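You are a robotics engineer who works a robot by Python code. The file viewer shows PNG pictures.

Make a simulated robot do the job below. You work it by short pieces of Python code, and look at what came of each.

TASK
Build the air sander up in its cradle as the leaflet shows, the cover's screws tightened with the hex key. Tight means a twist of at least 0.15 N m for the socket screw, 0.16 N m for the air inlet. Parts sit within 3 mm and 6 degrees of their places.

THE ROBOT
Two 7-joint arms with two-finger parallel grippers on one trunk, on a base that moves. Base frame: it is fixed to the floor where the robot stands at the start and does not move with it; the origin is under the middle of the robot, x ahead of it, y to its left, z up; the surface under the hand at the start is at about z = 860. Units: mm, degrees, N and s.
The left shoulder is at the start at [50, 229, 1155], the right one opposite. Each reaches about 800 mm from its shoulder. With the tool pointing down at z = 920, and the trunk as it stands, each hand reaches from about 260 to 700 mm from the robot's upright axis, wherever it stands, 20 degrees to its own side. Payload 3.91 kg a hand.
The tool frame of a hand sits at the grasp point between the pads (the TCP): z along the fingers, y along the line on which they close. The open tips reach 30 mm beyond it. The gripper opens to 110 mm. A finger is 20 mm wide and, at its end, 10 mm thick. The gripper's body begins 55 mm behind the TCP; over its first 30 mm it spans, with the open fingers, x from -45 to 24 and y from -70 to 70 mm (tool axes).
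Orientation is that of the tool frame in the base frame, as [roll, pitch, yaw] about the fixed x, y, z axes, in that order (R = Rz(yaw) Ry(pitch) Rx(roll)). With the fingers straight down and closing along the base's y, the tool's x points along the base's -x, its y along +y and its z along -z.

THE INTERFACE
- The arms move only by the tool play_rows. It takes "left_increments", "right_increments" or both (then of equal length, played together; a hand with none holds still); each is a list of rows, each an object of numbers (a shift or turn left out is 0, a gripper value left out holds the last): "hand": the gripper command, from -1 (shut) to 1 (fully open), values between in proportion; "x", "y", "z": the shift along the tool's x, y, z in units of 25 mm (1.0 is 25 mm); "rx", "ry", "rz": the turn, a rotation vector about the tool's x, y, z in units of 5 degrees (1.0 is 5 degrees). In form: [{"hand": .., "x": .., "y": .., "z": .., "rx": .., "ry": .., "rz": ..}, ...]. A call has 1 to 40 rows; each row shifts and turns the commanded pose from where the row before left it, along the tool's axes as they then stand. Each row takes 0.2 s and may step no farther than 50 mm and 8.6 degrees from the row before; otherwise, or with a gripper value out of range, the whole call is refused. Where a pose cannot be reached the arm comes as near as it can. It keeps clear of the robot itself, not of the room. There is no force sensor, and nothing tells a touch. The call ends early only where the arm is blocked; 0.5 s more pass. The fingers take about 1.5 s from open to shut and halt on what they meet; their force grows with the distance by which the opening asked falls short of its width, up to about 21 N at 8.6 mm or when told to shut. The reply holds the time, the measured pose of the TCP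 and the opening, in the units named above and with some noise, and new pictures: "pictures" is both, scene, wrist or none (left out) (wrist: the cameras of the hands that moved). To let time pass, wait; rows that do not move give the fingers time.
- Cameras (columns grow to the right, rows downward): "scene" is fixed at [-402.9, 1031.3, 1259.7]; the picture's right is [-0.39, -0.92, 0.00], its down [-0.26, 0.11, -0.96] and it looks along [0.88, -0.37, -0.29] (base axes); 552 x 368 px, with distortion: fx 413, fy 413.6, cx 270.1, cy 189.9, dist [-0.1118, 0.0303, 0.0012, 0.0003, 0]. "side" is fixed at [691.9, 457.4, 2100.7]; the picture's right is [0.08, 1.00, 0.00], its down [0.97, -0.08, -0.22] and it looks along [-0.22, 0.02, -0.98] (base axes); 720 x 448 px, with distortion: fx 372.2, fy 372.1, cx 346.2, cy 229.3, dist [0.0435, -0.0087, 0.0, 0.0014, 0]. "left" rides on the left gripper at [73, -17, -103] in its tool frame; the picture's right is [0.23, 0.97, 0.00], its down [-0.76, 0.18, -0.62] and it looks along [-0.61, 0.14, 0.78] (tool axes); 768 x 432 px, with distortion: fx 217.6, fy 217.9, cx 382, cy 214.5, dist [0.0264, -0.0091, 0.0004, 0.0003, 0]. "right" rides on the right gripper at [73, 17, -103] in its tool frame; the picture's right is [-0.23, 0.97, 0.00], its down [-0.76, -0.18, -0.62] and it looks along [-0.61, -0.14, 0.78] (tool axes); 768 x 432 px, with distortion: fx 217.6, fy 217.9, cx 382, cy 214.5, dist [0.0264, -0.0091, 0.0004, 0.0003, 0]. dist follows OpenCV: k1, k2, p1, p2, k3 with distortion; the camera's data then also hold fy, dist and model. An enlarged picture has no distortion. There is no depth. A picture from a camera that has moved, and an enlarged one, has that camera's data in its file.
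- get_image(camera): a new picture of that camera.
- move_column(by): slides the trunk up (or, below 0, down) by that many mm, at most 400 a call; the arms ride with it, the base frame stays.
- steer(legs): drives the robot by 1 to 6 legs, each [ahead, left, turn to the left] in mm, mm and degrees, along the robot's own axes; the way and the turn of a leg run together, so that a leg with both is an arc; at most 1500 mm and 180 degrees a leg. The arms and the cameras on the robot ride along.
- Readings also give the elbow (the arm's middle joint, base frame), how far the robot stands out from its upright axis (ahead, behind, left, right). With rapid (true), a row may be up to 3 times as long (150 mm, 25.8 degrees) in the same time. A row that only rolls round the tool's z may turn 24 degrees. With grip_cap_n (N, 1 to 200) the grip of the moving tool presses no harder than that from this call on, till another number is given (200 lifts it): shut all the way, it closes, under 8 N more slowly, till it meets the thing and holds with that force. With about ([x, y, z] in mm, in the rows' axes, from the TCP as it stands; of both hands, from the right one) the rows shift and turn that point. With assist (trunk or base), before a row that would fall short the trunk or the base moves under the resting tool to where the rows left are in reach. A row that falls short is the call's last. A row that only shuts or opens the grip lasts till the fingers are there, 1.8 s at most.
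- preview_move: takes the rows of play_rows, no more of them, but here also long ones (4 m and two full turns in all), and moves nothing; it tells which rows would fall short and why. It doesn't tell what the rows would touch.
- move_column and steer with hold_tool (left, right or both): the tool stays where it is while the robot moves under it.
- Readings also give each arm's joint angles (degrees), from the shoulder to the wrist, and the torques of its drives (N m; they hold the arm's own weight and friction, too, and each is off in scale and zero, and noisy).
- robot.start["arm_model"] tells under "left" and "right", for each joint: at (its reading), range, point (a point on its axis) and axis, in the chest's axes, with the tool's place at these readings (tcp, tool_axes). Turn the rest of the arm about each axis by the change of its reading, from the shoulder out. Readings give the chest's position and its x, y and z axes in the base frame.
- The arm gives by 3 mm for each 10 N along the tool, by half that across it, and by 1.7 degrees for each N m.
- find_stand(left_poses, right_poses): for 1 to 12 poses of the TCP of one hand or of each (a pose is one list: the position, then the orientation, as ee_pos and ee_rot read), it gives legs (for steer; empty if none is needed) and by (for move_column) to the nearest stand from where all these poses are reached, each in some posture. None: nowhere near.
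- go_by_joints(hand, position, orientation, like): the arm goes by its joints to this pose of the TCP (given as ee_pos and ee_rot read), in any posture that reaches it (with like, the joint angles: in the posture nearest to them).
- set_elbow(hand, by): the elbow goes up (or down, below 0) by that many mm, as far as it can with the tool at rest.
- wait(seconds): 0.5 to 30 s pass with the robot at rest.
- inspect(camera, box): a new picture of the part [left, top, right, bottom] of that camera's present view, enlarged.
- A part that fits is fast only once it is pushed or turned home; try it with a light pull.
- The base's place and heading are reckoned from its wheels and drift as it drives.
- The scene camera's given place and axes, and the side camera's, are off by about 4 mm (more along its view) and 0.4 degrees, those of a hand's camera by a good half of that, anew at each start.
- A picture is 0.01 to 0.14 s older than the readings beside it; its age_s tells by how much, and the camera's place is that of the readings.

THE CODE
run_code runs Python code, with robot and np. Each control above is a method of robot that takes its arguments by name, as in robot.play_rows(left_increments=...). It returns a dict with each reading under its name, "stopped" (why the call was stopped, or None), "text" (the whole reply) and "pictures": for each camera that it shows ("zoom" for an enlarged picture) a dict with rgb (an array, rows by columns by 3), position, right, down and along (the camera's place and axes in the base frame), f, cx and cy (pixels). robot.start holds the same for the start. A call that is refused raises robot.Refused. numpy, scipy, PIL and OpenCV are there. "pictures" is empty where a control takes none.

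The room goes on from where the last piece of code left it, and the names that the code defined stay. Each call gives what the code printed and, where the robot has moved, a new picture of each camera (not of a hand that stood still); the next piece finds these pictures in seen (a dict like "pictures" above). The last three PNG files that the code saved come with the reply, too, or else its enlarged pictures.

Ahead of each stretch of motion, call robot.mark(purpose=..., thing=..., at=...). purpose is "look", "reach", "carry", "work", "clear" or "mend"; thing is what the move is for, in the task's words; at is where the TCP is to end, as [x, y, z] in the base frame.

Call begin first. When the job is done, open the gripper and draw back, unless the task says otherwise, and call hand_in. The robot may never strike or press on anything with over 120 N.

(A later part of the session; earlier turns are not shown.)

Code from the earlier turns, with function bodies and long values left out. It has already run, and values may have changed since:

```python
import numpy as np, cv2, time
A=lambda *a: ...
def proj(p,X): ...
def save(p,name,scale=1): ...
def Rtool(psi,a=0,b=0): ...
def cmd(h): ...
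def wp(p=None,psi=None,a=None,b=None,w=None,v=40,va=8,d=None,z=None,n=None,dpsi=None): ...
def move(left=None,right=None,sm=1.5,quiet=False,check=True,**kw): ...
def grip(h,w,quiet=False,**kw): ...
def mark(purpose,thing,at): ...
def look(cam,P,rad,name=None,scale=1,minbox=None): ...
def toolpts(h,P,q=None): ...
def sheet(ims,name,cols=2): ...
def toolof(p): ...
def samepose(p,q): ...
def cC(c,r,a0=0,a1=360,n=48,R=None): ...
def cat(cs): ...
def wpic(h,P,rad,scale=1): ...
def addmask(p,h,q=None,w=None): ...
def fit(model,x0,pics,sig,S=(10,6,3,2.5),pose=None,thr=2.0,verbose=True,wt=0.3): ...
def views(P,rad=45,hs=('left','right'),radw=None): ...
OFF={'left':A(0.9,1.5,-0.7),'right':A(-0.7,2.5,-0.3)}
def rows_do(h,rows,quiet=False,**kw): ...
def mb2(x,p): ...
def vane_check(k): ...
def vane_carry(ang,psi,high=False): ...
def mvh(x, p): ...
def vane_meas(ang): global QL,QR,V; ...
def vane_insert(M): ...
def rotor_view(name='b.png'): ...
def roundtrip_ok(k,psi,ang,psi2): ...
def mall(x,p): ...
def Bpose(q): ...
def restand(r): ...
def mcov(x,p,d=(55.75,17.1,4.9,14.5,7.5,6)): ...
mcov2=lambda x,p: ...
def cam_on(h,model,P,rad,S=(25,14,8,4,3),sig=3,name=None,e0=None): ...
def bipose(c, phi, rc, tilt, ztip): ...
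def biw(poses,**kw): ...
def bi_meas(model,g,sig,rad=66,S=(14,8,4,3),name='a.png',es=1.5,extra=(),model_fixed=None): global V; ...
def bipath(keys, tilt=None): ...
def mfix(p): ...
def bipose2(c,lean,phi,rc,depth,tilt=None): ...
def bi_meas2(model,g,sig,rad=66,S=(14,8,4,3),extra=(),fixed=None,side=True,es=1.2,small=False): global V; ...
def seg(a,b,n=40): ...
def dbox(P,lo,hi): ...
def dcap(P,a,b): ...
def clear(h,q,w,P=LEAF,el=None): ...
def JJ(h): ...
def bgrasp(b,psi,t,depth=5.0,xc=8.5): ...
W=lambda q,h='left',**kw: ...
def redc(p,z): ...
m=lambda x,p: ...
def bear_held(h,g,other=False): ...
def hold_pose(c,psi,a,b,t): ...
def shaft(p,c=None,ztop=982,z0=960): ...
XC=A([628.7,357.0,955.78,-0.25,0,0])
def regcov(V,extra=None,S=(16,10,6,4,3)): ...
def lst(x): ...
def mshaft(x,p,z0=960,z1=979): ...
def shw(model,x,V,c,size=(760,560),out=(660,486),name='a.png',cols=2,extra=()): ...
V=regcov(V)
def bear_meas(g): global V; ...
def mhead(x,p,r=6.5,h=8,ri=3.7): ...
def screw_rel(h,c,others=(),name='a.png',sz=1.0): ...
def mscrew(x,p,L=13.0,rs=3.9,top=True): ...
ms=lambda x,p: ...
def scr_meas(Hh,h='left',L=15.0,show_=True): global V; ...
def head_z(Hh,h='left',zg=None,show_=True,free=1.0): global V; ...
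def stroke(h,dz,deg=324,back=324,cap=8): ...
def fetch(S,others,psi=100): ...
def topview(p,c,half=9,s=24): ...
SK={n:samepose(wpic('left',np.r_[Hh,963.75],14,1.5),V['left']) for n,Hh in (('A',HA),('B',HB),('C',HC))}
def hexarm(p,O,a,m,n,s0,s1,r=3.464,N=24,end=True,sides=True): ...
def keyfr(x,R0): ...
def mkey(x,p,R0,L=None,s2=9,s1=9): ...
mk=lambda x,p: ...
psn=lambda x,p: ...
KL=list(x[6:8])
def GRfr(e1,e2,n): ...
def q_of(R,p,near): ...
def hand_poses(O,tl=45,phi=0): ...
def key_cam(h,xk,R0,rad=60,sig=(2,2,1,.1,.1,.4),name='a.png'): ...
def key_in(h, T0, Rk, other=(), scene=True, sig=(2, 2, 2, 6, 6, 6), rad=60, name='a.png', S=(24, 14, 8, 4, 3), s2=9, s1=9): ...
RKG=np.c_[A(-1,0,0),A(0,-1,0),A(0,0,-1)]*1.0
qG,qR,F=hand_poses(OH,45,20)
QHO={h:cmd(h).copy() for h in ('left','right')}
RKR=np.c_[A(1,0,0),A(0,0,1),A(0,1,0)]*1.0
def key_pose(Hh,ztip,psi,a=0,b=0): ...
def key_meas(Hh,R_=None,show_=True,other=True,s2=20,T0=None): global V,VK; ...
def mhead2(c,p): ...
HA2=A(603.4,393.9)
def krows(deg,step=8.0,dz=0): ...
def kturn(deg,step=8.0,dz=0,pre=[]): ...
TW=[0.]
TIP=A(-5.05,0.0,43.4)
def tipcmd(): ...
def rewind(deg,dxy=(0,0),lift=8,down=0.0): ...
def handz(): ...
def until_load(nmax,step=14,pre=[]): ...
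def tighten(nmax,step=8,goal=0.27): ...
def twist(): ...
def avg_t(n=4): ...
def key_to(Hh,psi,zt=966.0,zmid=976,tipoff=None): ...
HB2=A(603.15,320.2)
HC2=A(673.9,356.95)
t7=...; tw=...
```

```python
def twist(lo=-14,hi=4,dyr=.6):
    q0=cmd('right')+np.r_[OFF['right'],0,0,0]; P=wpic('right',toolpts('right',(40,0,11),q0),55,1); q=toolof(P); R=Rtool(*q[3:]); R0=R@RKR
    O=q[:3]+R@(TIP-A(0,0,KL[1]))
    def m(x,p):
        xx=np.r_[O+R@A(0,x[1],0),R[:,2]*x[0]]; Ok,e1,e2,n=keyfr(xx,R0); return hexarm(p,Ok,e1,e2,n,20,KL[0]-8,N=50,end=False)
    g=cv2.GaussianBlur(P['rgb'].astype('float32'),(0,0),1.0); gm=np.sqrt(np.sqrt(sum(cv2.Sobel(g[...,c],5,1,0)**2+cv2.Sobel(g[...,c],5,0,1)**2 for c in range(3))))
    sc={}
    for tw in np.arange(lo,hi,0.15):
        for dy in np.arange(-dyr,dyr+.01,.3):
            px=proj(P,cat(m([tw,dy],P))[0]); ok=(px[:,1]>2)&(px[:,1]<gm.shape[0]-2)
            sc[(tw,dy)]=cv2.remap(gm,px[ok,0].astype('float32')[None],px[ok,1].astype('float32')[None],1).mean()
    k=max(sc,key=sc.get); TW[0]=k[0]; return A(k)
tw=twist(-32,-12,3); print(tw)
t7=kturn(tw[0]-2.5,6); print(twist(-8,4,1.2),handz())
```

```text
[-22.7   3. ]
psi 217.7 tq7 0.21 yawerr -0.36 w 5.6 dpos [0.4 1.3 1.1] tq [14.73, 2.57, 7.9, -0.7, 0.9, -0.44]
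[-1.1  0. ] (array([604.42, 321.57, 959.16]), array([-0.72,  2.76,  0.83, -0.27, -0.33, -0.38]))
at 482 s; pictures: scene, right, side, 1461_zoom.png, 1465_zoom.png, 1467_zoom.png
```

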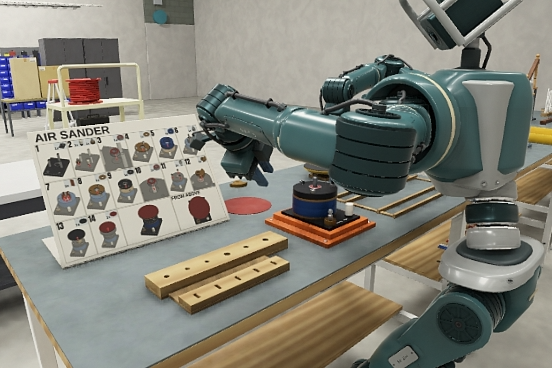

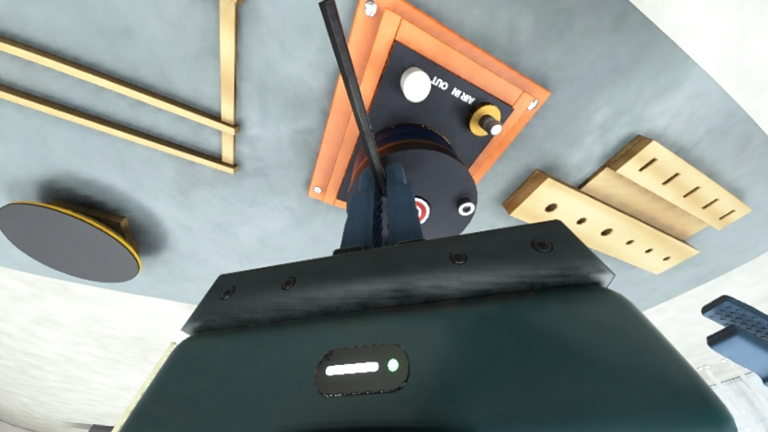

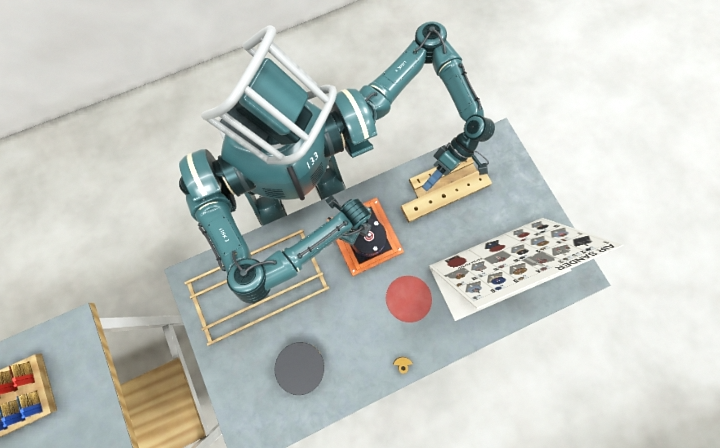

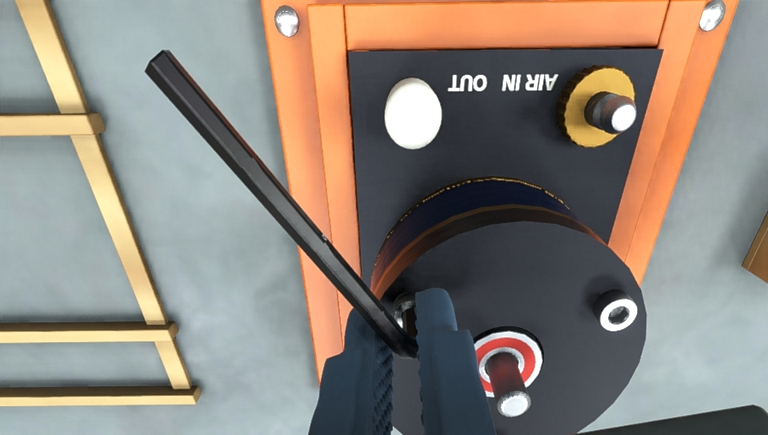

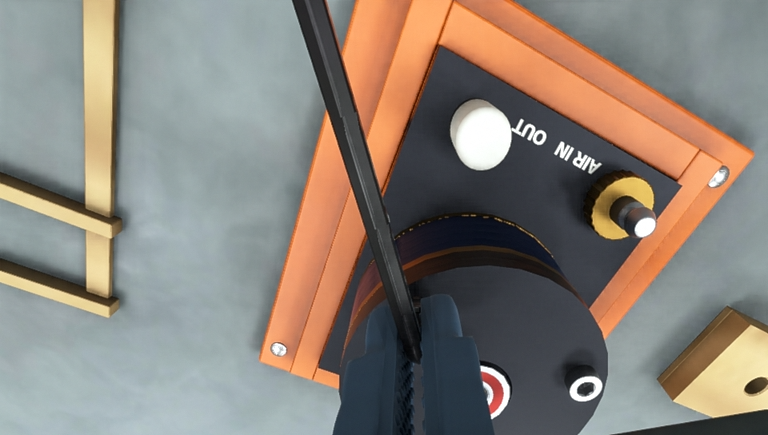

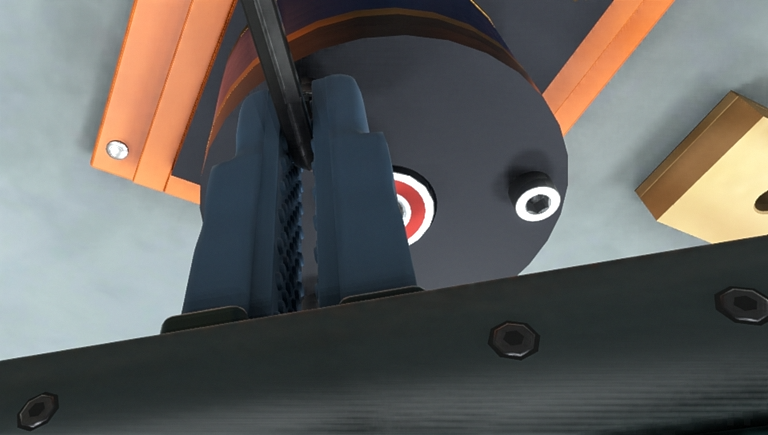

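```python
move(right=[wp(d=(0.9,0.9,0.5),n=1),wp(d=(0,0,10),n=3)],sm=0.6,quiet=True)
TIP=A(-3.3,0,43.3)
mark('carry','hex key',key_pose(HC2,966,29.5)[:3])
key_to(HC2,389.5,zt=966.5,zmid=977,tipoff=A(-1.3,1.8,0.0))
x,az=key_meas(HC2); print(twist(-5,4))
SK['B2']=samepose(wpic('right',np.r_[HB2,963],14,1.5),V['right'])
```

```text
t=487.7 right cmd [ 678.07  356.77 1009.8   389.5    -0.      0.  ] err [-2.61 -0.39  0.6   0.04 -0.1   0.2 ] w 5.5 
    j [  97.    -9.8  -87.4   79.3   96.7  -92.5 -120. ] tq [17.46  1.38  7.98 -0.24 -0.02  0.21  0.24]
left tool-cmd [ 1.15  4.78 -0.05 -0.23 -0.   -0.08]
right tool-cmd [-1.99  1.83  1.28  0.16 -0.07  0.13]
tip [672.6  356.66 967.26] off [-1.3  -0.29] az 30.43 vs hand 0.77 axis [-0.01 -0.01 -1.  ] tip in tool [-3.94  0.06 43.82]
[-1.1  0.3]
at 488 s; pictures: scene, right, side, a.png
```

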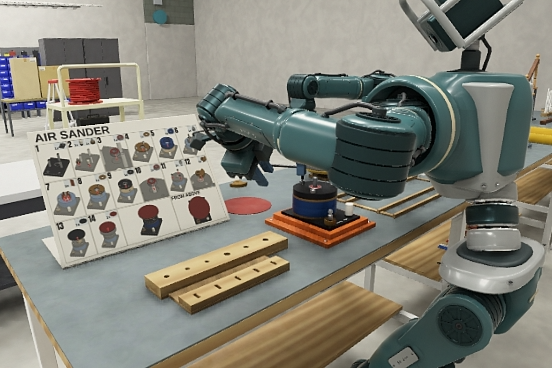

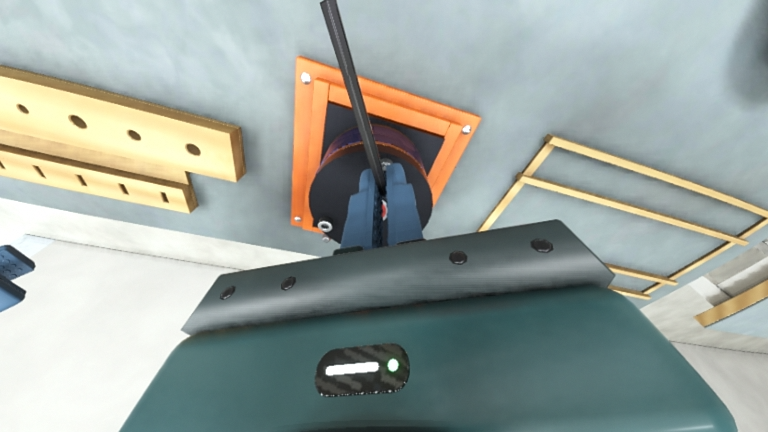

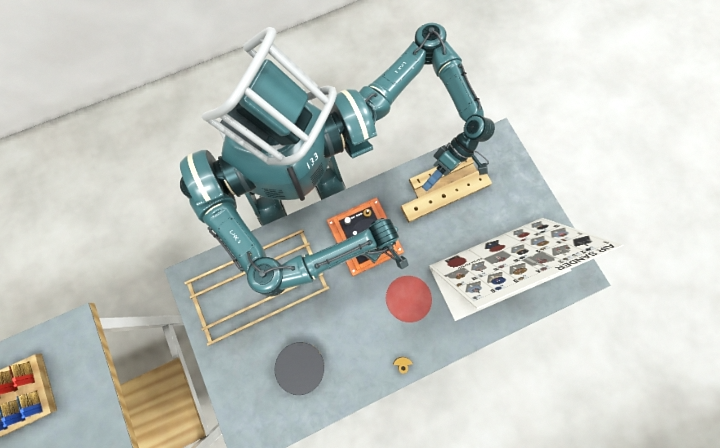

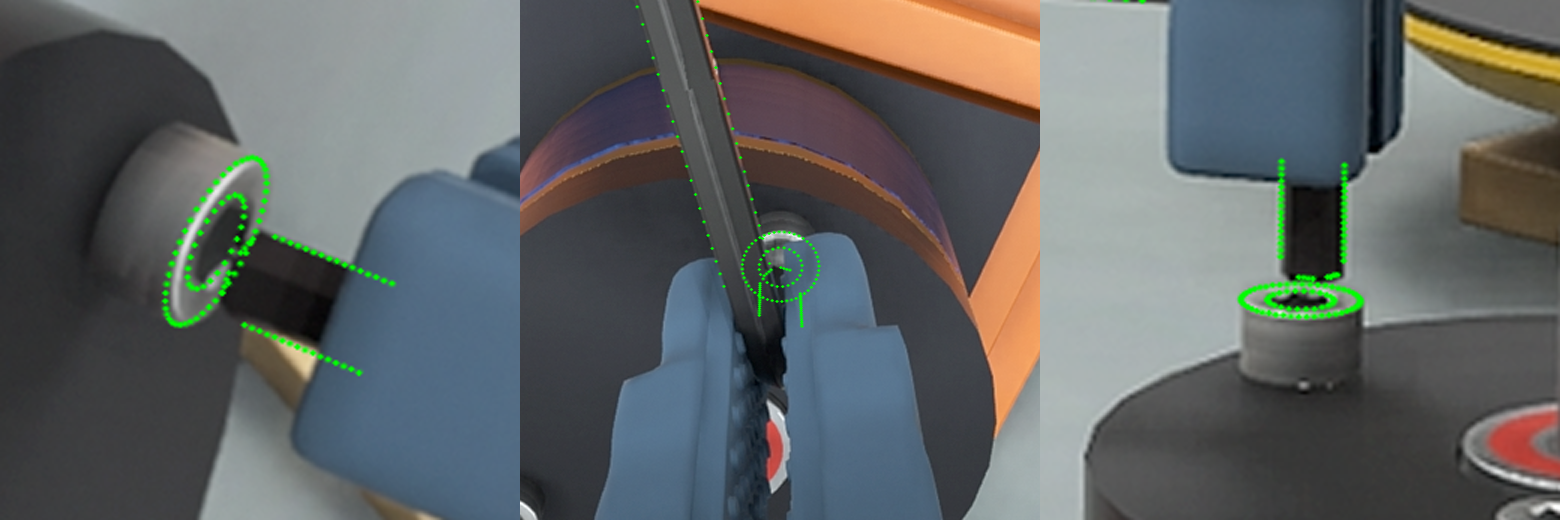

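```python
TIP=A(-3.9,0,43.7)
mark('work','socket screw (hex key)',cmd('right')[:3]-A(0,0,8))
move(right=[wp(d=(1.25,0.35,-1.9),n=2),wp(d=(0,0,-3.2),n=3)],sm=0.6)
x,az=key_meas(HC2)
```

```text
t=489.0 right cmd [ 679.32  357.12 1004.7   389.5    -0.      0.  ] err [-1.77  0.97  2.9  -0.06  0.    0.3 ] w 5.5 
    j [  96.6   -9.9  -87.6   79.    96.3  -92.2 -120.2] tq [15.1   1.08  6.05 -0.25 -0.08  0.12  0.17]
left tool-cmd [ 0.98  4.62 -0.11 -0.23 -0.   -0.08]
right tool-cmd [-1.75  2.16  3.16  0.03  0.03  0.37]
tip [674.18 357.56 964.42] off [0.28 0.61] az 30.34 vs hand 0.82 axis [-0.01 -0.   -1.  ] tip in tool [-3.83  0.11 43.43]
at 489 s; pictures: scene, side, a.png
```

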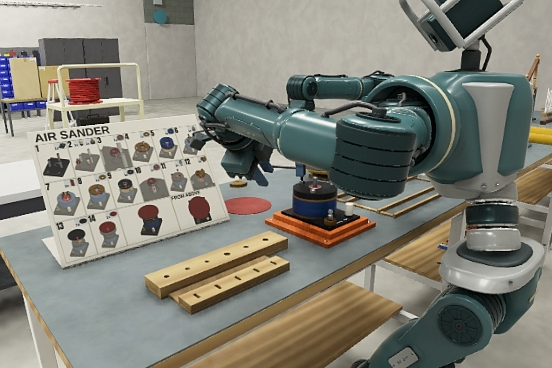

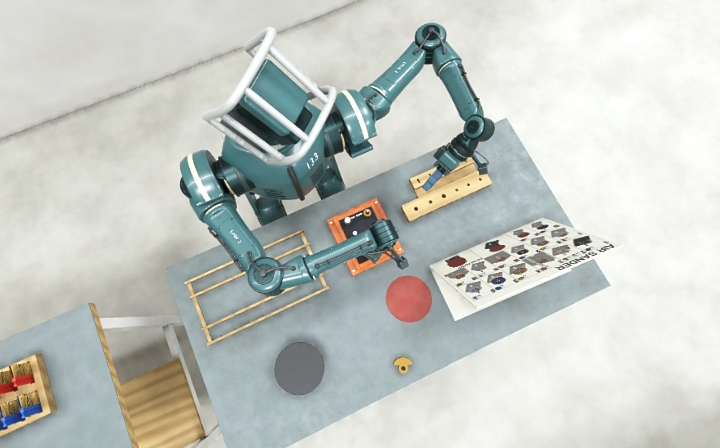

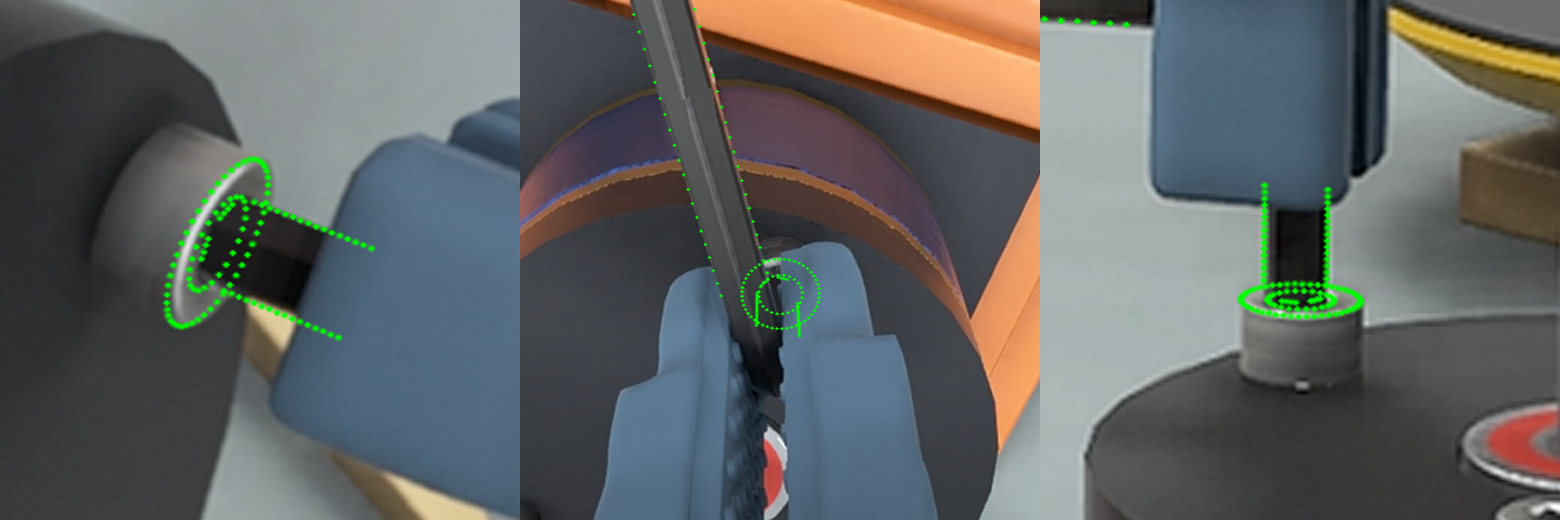

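```python
move(right=[wp(d=(-0.15,-0.3,0.6),n=1),wp(d=(-0.2,-0.4,0),dpsi=-2,n=2)],sm=0.4)
print(handz())
```

```text
t=490.0 right cmd [ 678.97  356.42 1005.3   387.5    -0.      0.  ] err [-1.42  1.35  2.3   0.14 -0.1   0.3 ] w 5.5 
    j [  96.6   -9.9  -87.6   78.9   96.4  -92.3 -118.4] tq [15.02  1.06  6.07 -0.14  0.13  0.02  0.23]
(array([673.85, 357.27, 964.12]), array([-1.47,  2.46,  2.51,  0.15, -0.11,  0.35]))
at 490 s; pictures: scene, side, 1508_zoom.png
```

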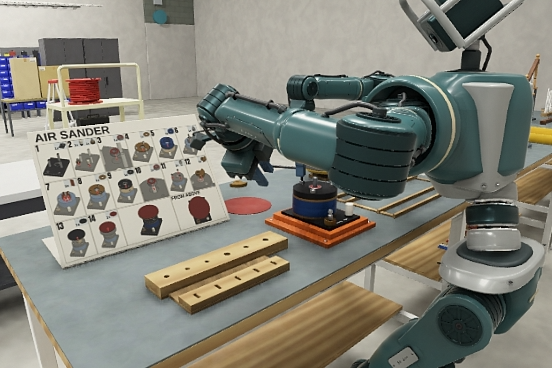

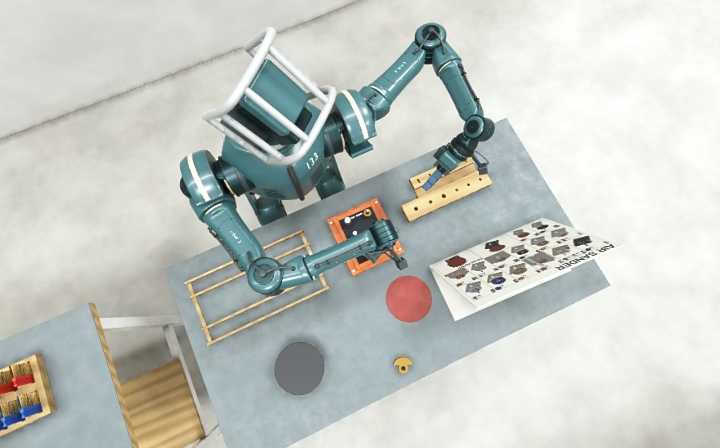

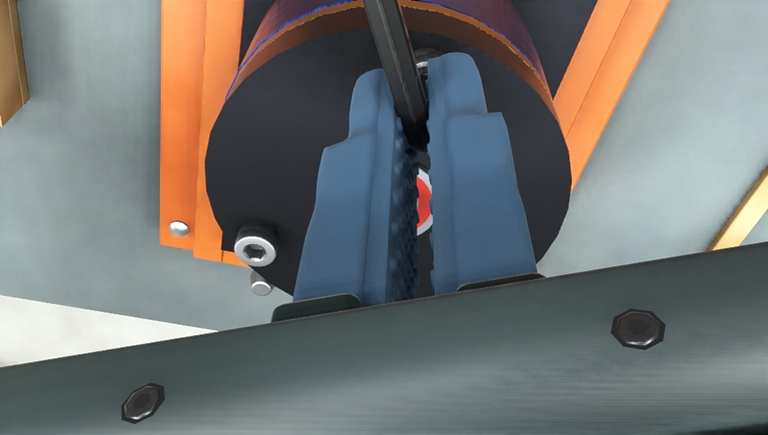

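```python
move(right=[wp(d=(0.15,0.0,1.1),dpsi=1.5,n=2),wp(n=1),wp(d=(0,0,-1.6),dpsi=-2,n=3)],sm=0.3)
x,az=key_meas(HC2)
```

```text
t=491.6 right cmd [ 679.12  356.42 1004.8   387.     -0.      0.  ] err [-0.97 -0.24  0.1   0.24  0.    0.2 ] w 5.5 
    j [  96.4   -9.8  -87.7   79.3   96.   -92.2 -117.7] tq [18.39  1.42  7.54 -0.6   0.04  0.03  0.27]
left tool-cmd [ 1.2   4.67 -0.04 -0.23 -0.01 -0.07]
right tool-cmd [-1.75  1.88  0.68  0.3   0.02  0.14]
tip [673.95 356.45 962.16] off [ 0.05 -0.5 ] az 28.06 vs hand 0.76 axis [-0.01 -0.01 -1.  ] tip in tool [-3.91  0.18 43.32]
at 492 s; pictures: scene, side, a.png
```

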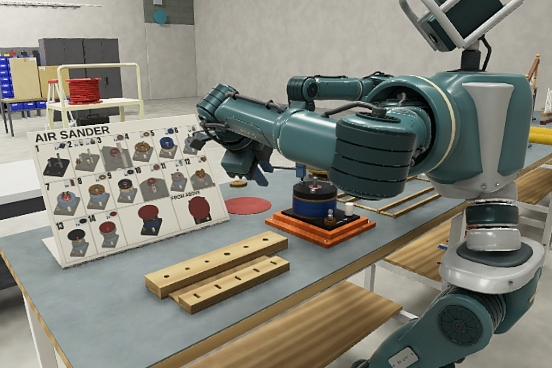

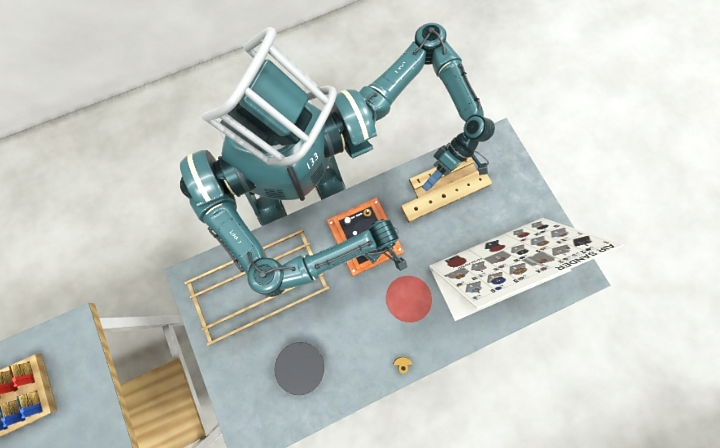

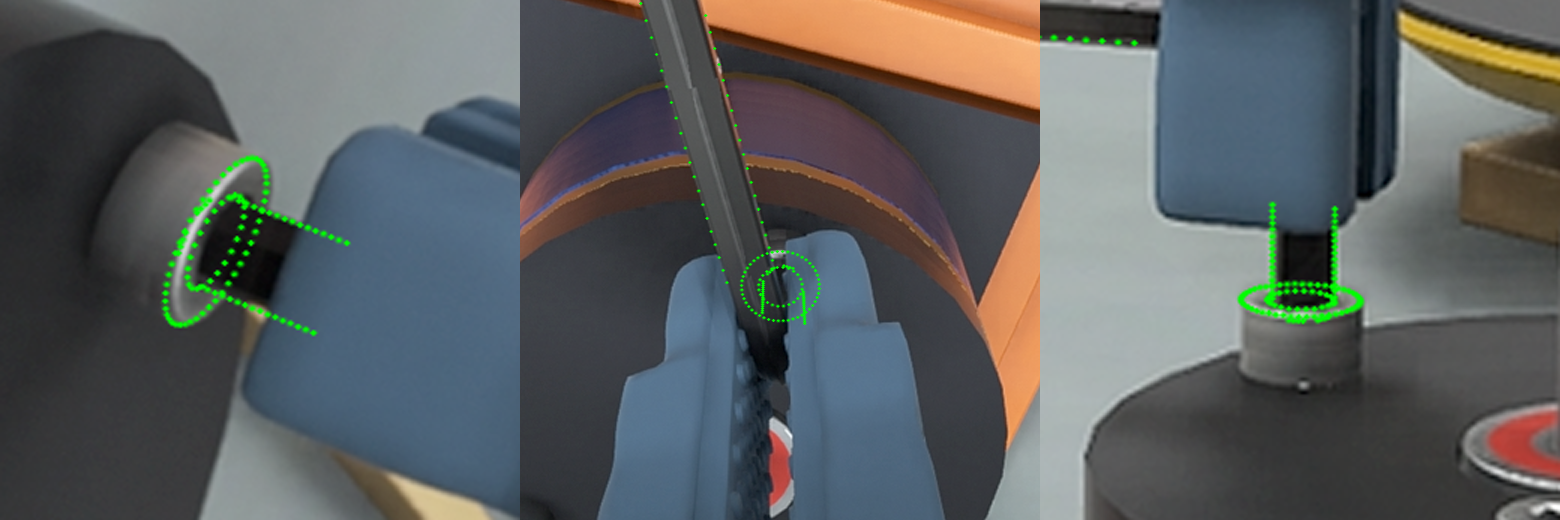

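```python
move(right=[wp(d=(0,0.3,-3.1),n=2)],sm=0.3,quiet=True)
t7=kturn(120,8.4,dz=0.4); tw=twist(-8,3); print(tw,handz())
for i in range(7):
    if t7>0.49 or tw[0]<-4.6 or JJ('right')[6]>140: break
    t7=kturn(30 if (t7<0.33 and tw[0]>-2.2) else 16,8); tw=twist(-14,3,1.2); print(tw)
avg_t(3); print(handz())
```

```text
psi 267.0 tq7 0.17 yawerr 0.14 w 5.5 dpos [-1.64  0.93  2.1 ] tq [17.52, 1.94, 8.2, -0.61, -0.04, -0.09]
[-0.65  0.  ] (array([674.04, 357.39, 959.36]), array([-1.46,  2.24,  1.75,  0.25, -0.25, -0.19]))
psi 237.0 tq7 0.25 yawerr -0.06 w 5.5 dpos [-1.1   0.59  1.5 ] tq [17.55, 2.57, 7.92, 0.01, 0.55, -0.31]
[-1.1  0.6]
psi 207.0 tq7 0.3 yawerr 0.14 w 5.5 dpos [ 0.28 -0.82  1.8 ] tq [17.7, 0.66, 7.93, -0.88, 0.53, 0.47]
[-0.8  0. ]
psi 177.0 tq7 0.35 yawerr 0.14 w 5.5 dpos [-0.07  1.93  2.5 ] tq [17.61, 0.75, 8.24, -0.8, 0.76, 0.59]
[-1.4  0. ]
psi 161.0 tq7 0.39 yawerr 0.14 w 5.6 dpos [-0.52 -0.43  1.6 ] tq [16.75, 1.33, 8.1, -0.83, 0.71, 0.47]
[-1.85  0.  ]
psi 145.0 tq7 0.4 yawerr 0.14 w 5.6 dpos [-1.   -0.45  1.6 ] tq [16.96, 0.93, 7.95, -0.89, 0.83, 0.6]
[-2.6 -0.9]
psi 129.0 tq7 0.45 yawerr 0.34 w 5.9 dpos [-0.29  0.16  2.1 ] tq [15.9, 1.86, 7.58, -0.66, 0.84, 0.73]
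[-3.2  0.3]
psi 113.0 tq7 0.5 yawerr 0.44 w 5.9 dpos [-1.58 -1.12  1.5 ] tq [16.34, 2.6, 7.78, -1.76, 0.82, 0.6]
[-4.4  0.6]
tq7 [0.43, 0.47, 0.37] mean 0.423 yaw 0.27 j7 154.5
(array([674.27, 356.61, 959.01]), array([-1.47,  1.5 ,  1.42,  0.32,  0.14, -0.17]))
at 504 s; pictures: scene, right, side, 1554_zoom.png, 1558_zoom.png, 1563_zoom.png
```

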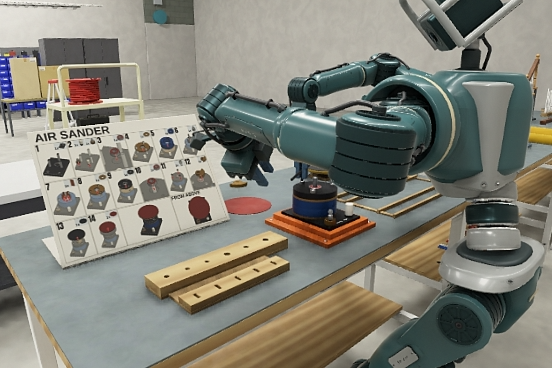

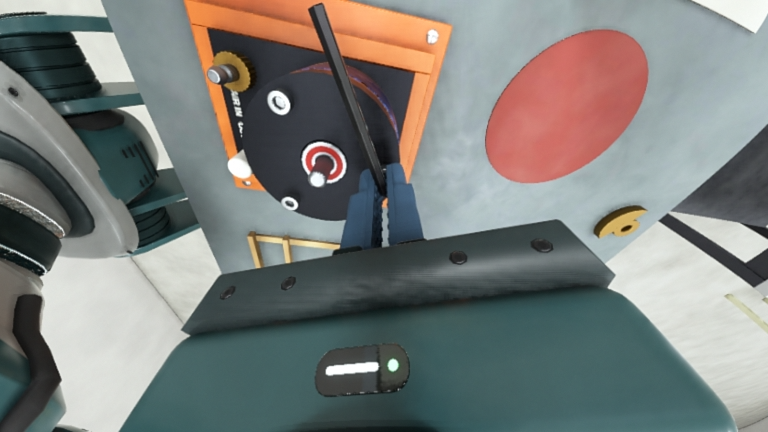

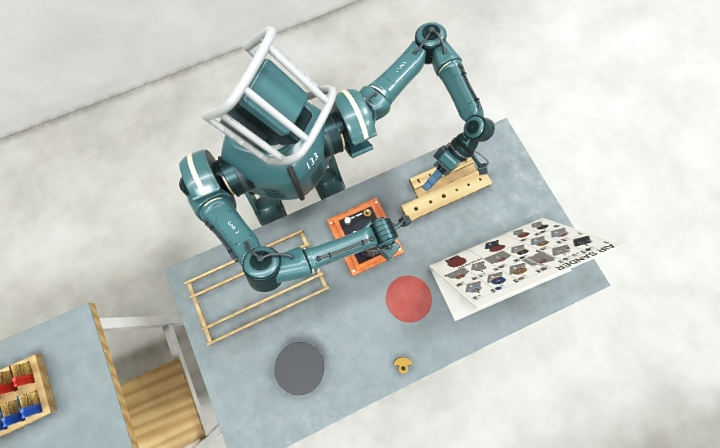

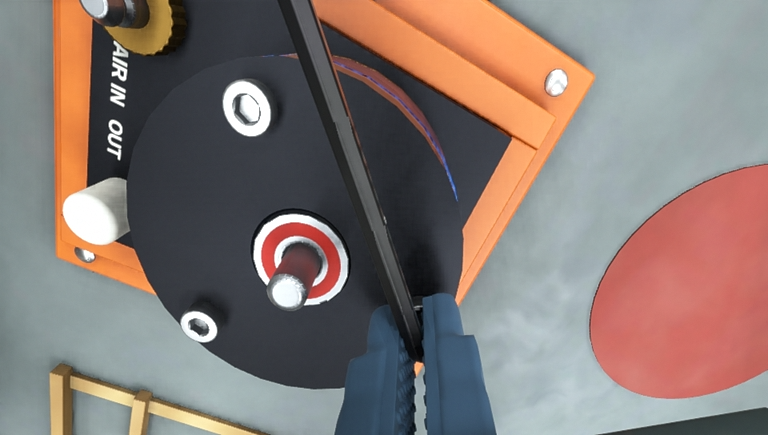

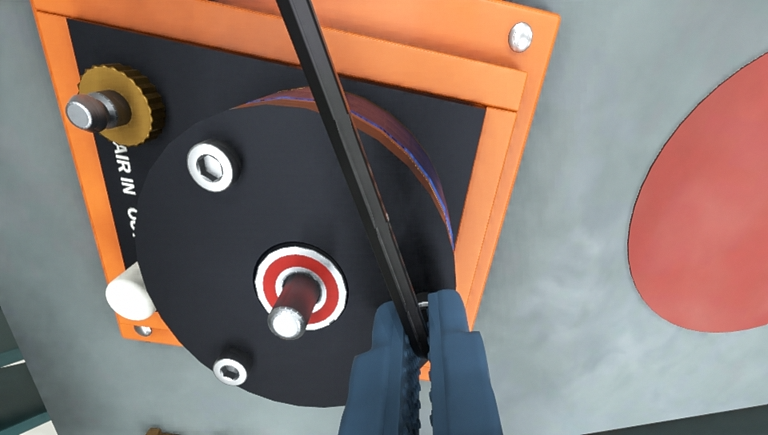

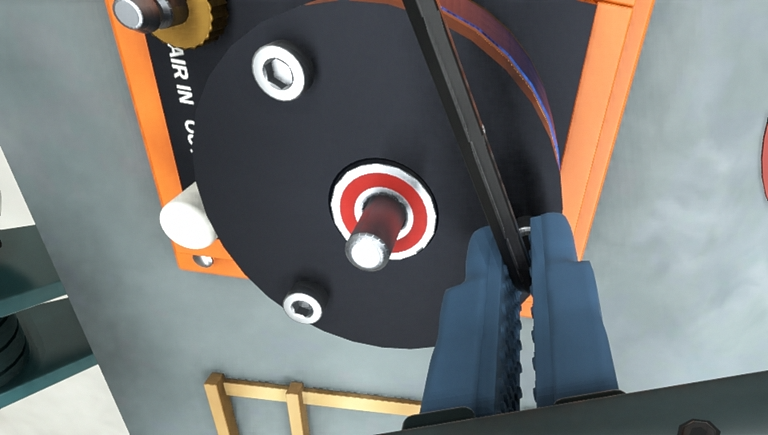

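```python
t7=kturn(11,5.5); tw=twist(-14,3,1.2); print(tw); avg_t(2)
mark('clear','socket screw (hex key)',cmd('right')[:3]+A(0,0,14))
rows_do('right',krows(tw[0]-2,4)+[{'z':-4/25},{'z':-6/25},{'z':-6/25}])
V=views((629,357,962),66); regcov(V)
V['left']=samepose(wpic('left',(629,357,962),50,1.5),V['left'])
for k in ('left','scene','right'):
    print(k,[fit(lambda x,p:mhead2(x,p),np.r_[Hh,963.1],[V[k]],[.15,.15,1],S=(6,4,3),verbose=False).round(2) for Hh in (HA2,HB2,HC2)])
SK['A3']=samepose(wpic('right',np.r_[HA2,963],14,1.5),V['right']); SK['B3']=samepose(wpic('right',np.r_[HB2,963],14,1.5),V['right'])
sheet([topview(SK['A3'],np.r_[HA2,962.95]),topview(SK['B3'],np.r_[HB2,963.1])],'b.png',2)
save(V['scene'],'a.png')
```

```text
psi 102.0 tq7 0.47 yawerr 0.44 w 6.3 dpos [-2.1 -1.1  1.4] tq [16.53, 2.79, 7.72, -1.52, 0.83, 0.71]
[-6.05  0.9 ]
tq7 [0.48, 0.45] mean 0.465 yaw 0.39 j7 165.3
t=506.9 right cmd [ 674.31  358.62 1017.3   110.05   -0.      0.  ] err [-1.03 -0.61  1.3  -0.01  0.    0.  ] w 5.7 
    j [109.5 -10.9 -99.4  79.4 111.4 -81.2 157.2] tq [17.58  4.06  7.89 -2.45  0.13  0.1   0.19]
left tool-cmd [ 1.16  4.72 -0.03 -0.25  0.05 -0.1 ]
right tool-cmd [-1.91  2.08  0.92 -0.05  0.06  0.04]
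left [array([603.53, 393.89, 963.55]), array([603.15, 320.2 , 963.63]), array([673.95, 356.95, 963.72])]
scene [array([603.41, 393.91, 963.01]), array([603.12, 320.18, 962.96]), array([673.86, 356.91, 962.99])]
right [array([603.38, 393.95, 962.59]), array([603.14, 320.2 , 963.02]), array([673.93, 356.93, 963.49])]
at 507 s; pictures: scene, right, side, b.png, a.png
```

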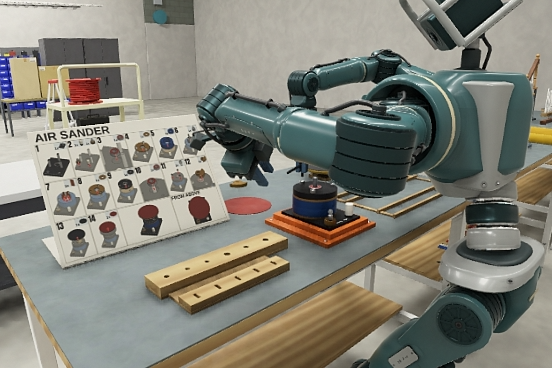

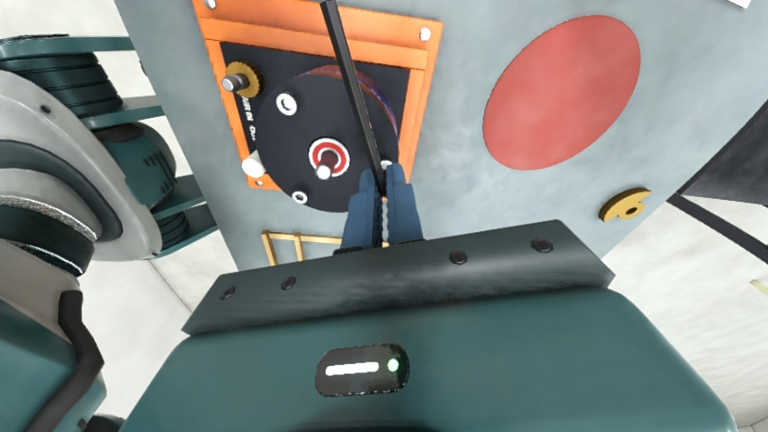

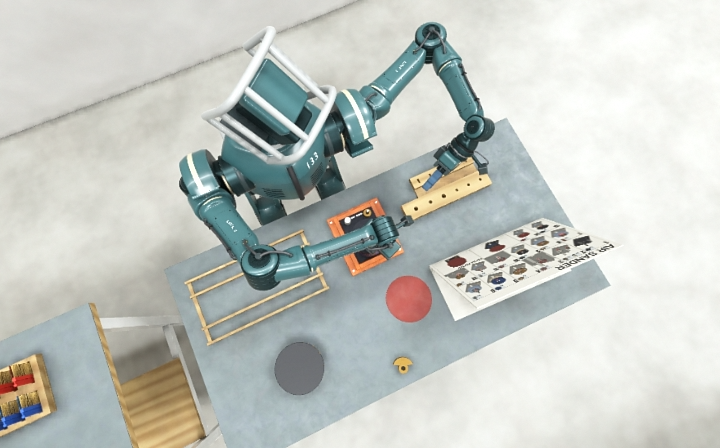

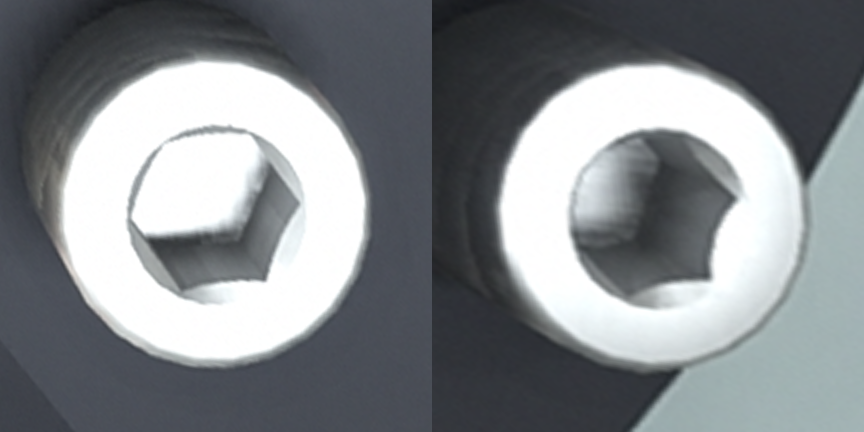

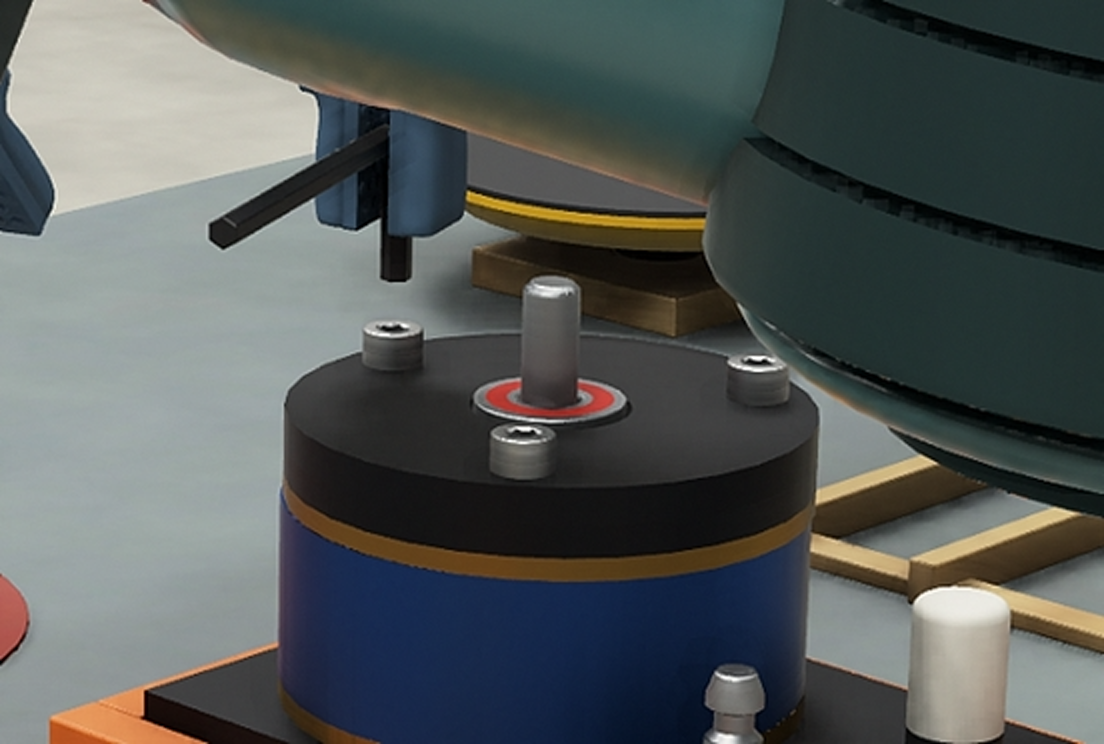

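```python
V['side']=look('side',(629,357,962),66,None,1.5); addmask(V['side'],'right')
xc_=fit(mcov2,XC,[V['scene']],[.3,.3,2,1,1,1],S=(8,4,3))
mbt=lambda x,p:mb2(x,p)[:2]
for k in ('scene','right','left'):
    xb=fit(mbt,A(628.9,357,956.8,0,0),[V[k]],[.3,.3,2,3,3],S=(10,6,4,3))
xb=fit(mbt,A(628.9,357,956.8,0,0),[V[k] for k in('scene','right','left')],[1,1,2,3,3],S=(10,6,4,3))
shw(lambda x,p:mbt(xb,p)+[cC(A(628.9,357,982),4.8,n=24)]+mcov2(XC,p),0,{k:V[k] for k in('scene','right','left')},(629,357,965),size=(500,400),out=(620,496),cols=3)
```

```text
fit [628.51 356.83 955.27   0.04   0.08   0.1 ] 
   +- [0.21 0.24 0.12 0.72 0.13 0.13] | n 191 of 236 inl 0.76 med 0.33
fit [628.75 356.87 957.21   0.08   0.01] 
   +- [0.23 0.25 0.14 0.76 0.77] | n 83 of 96 inl 0.88 med 0.30
fit [629.04 356.94 957.59   0.23   0.24] 
   +- [0.14 0.25 0.58 1.72 1.53] | n 86 of 96 inl 0.94 med 0.13
fit [628.88 357.01 957.03  -0.67   5.04] 
   +- [0.2  0.3  0.23 1.48 0.99] | n 58 of 96 inl 0.34 med 1.52
fit [628.91 356.66 957.26  -0.57   2.92] 
   +- [0.09 0.14 0.13 0.79 0.75] | n 225 of 288 inl 0.63 med 0.68
at 507 s; pictures: a.png
```

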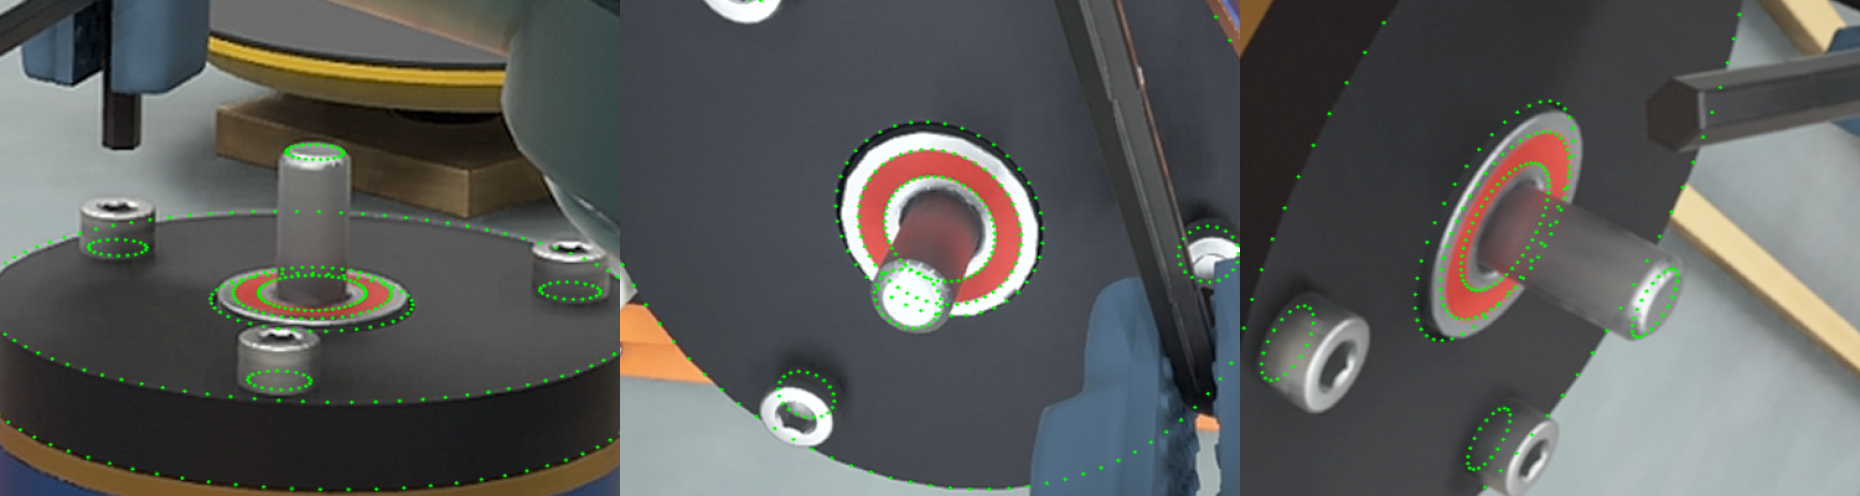

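```python
XC[2]=955.3
Wc=lambda q,**kw: wp(p=q[:3],psi=q[3],a=q[4],b=q[5],**kw)
qL=QHO['left'].copy(); qLp=qL.copy(); qLp[:3]+=F[2]*18
mark('carry','hex key',QHO['right'][:3])
Rp=[Wc(A(668,385,1032,135,0,-8),va=8.4),Wc(A(648,440,1034,182,0,-34),va=8.4),Wc(QHO['right'],va=6)]
Lp=[wp(n=5),Wc(np.r_[qL[:3]+F[2]*45+A(0,25,-10),qL[3:]],v=14),Wc(qLp,v=12)]
move(left=Lp,right=Rp)
T_,R_=key_in('left',A(62.4,0,45),RKG,other=('right',),scene=False,s2=21,s1=18,sig=(2,2,2,1,1,1),S=(16,8,4,3))
```

```text
t=510.3 left cmd [ 569.96  480.16 1050.8    20.     -0.    -45.  ] err [-0.06  3.37  1.3  -0.06  0.   -0.  ] w 22.2 
    j [  84.1  112.8  -76.5  140.8  130.5  -60.9 -139.6] tq [0.35 1.95 4.87 0.38 0.28 0.45 0.  ]
t=510.3 right cmd [ 637.79  463.8  1026.71  200.      0.    -45.  ] err [-2.59  0.15  1.09 -0.06  0.1   0.1 ] w 5.7 
    j [ 87.   -6.5 -84.7  83.4 104.1 -53.5  64.7] tq [18.57  0.25  9.    1.34  0.34  0.86  0.23]
fit [ 640.61  474.61 1019.51   -0.28    0.26    0.9     0.     -0.     -0.      0.22   -0.26    0.24] 
   +- [0.24 0.64 0.68 0.9  0.44 0.27 1.2  1.2  1.2  0.8  1.03 1.03] | n 148 of 256 inl 0.56 med 0.76
O in tool [63.5  -0.87 44.88] rot(deg, tool) [-0.17  0.4  -0.88]
at 510 s; pictures: scene, right, left, side, a.png
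```

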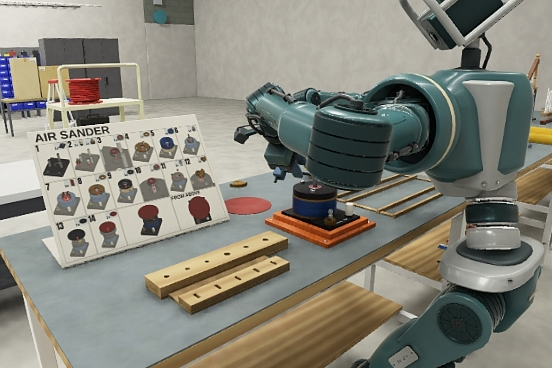

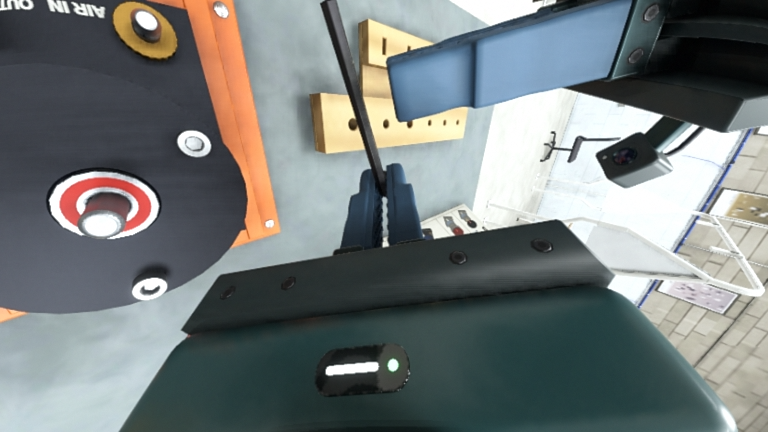

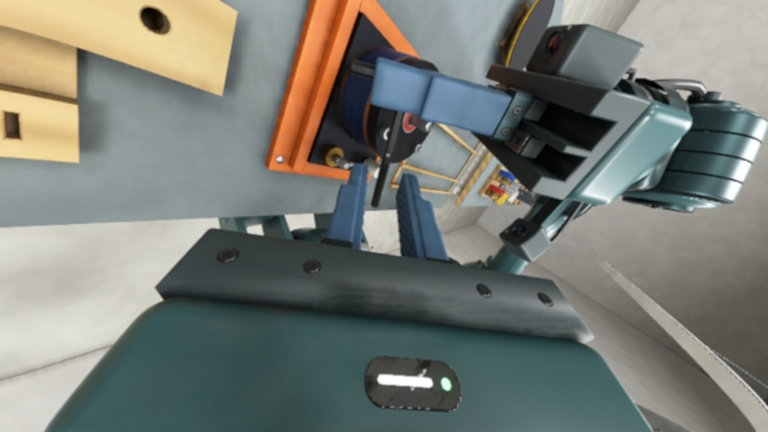

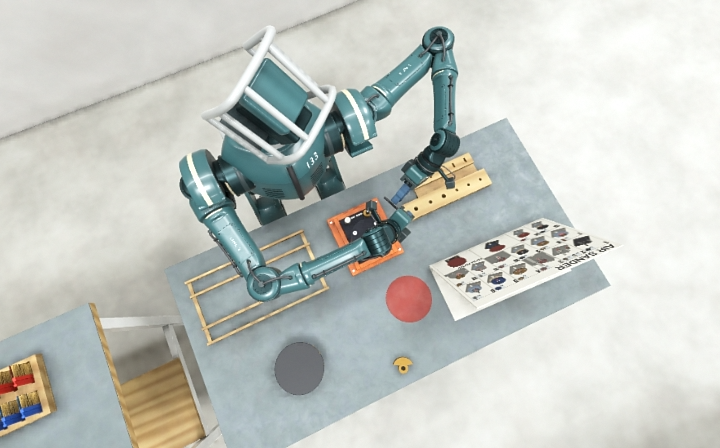

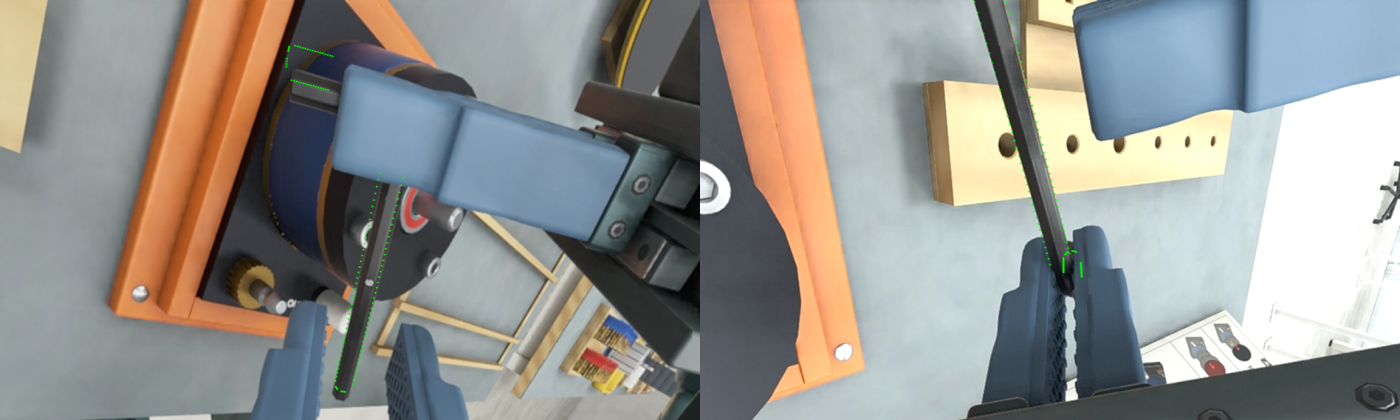

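```python
d=Rtool(*cmd('left')[3:])@A(0,-0.5,17.7)
mark('reach','hex key',cmd('left')[:3]+d)
move(left=[wp(d=d,w=16,n=3)],sm=1.0,quiet=True); grip('left',0)
mark('clear','hex key',cmd('right')[:3]-F[1]*38)
move(right=[wp(w=24,n=3),wp(d=-F[1]*38,w=30,n=3)],sm=0.8)
TGm,RGm=key_in('left',A(59.5,0,27),RKG,other=('right',),scene=False)
```

```text
t=512.2 left cmd [ 574.12  468.73 1037.93   20.     -0.    -45.  ] err [-0.    3.33  1.57 -0.36 -0.1  -0.3 ] w 5.7 
    j [  82.4  110.8  -78.3  142.1  127.3  -56.9 -138.3] tq [ 0.92  2.42  4.52 -0.25  0.16  0.14  0.11]
t=515.2 right cmd [ 646.98  438.55 1053.58  200.      0.    -45.  ] err [-1.99 -0.02  0.22 -0.16  0.2  -0.1 ] w 30.1 
    j [ 88.6  -2.2 -81.6  86.5 106.1 -56.6  64.5] tq [19.12  0.85  9.49  0.47  0.43  0.86  0.22]
fit [ 635.73  473.99 1018.56   -3.79   -2.25    0.22   -0.      0.     -0.      0.46   -0.32   -0.23] 
   +- [0.26 0.6  0.66 0.66 0.5  0.39 1.2  1.2  1.2  0.71 1.03 1.05] | n 134 of 256 inl 0.82 med 0.42
O in tool [58.34  0.34 26.59] rot(deg, tool) [-4.33  0.74  0.43]
at 515 s; pictures: scene, right, left, side, a.png
```

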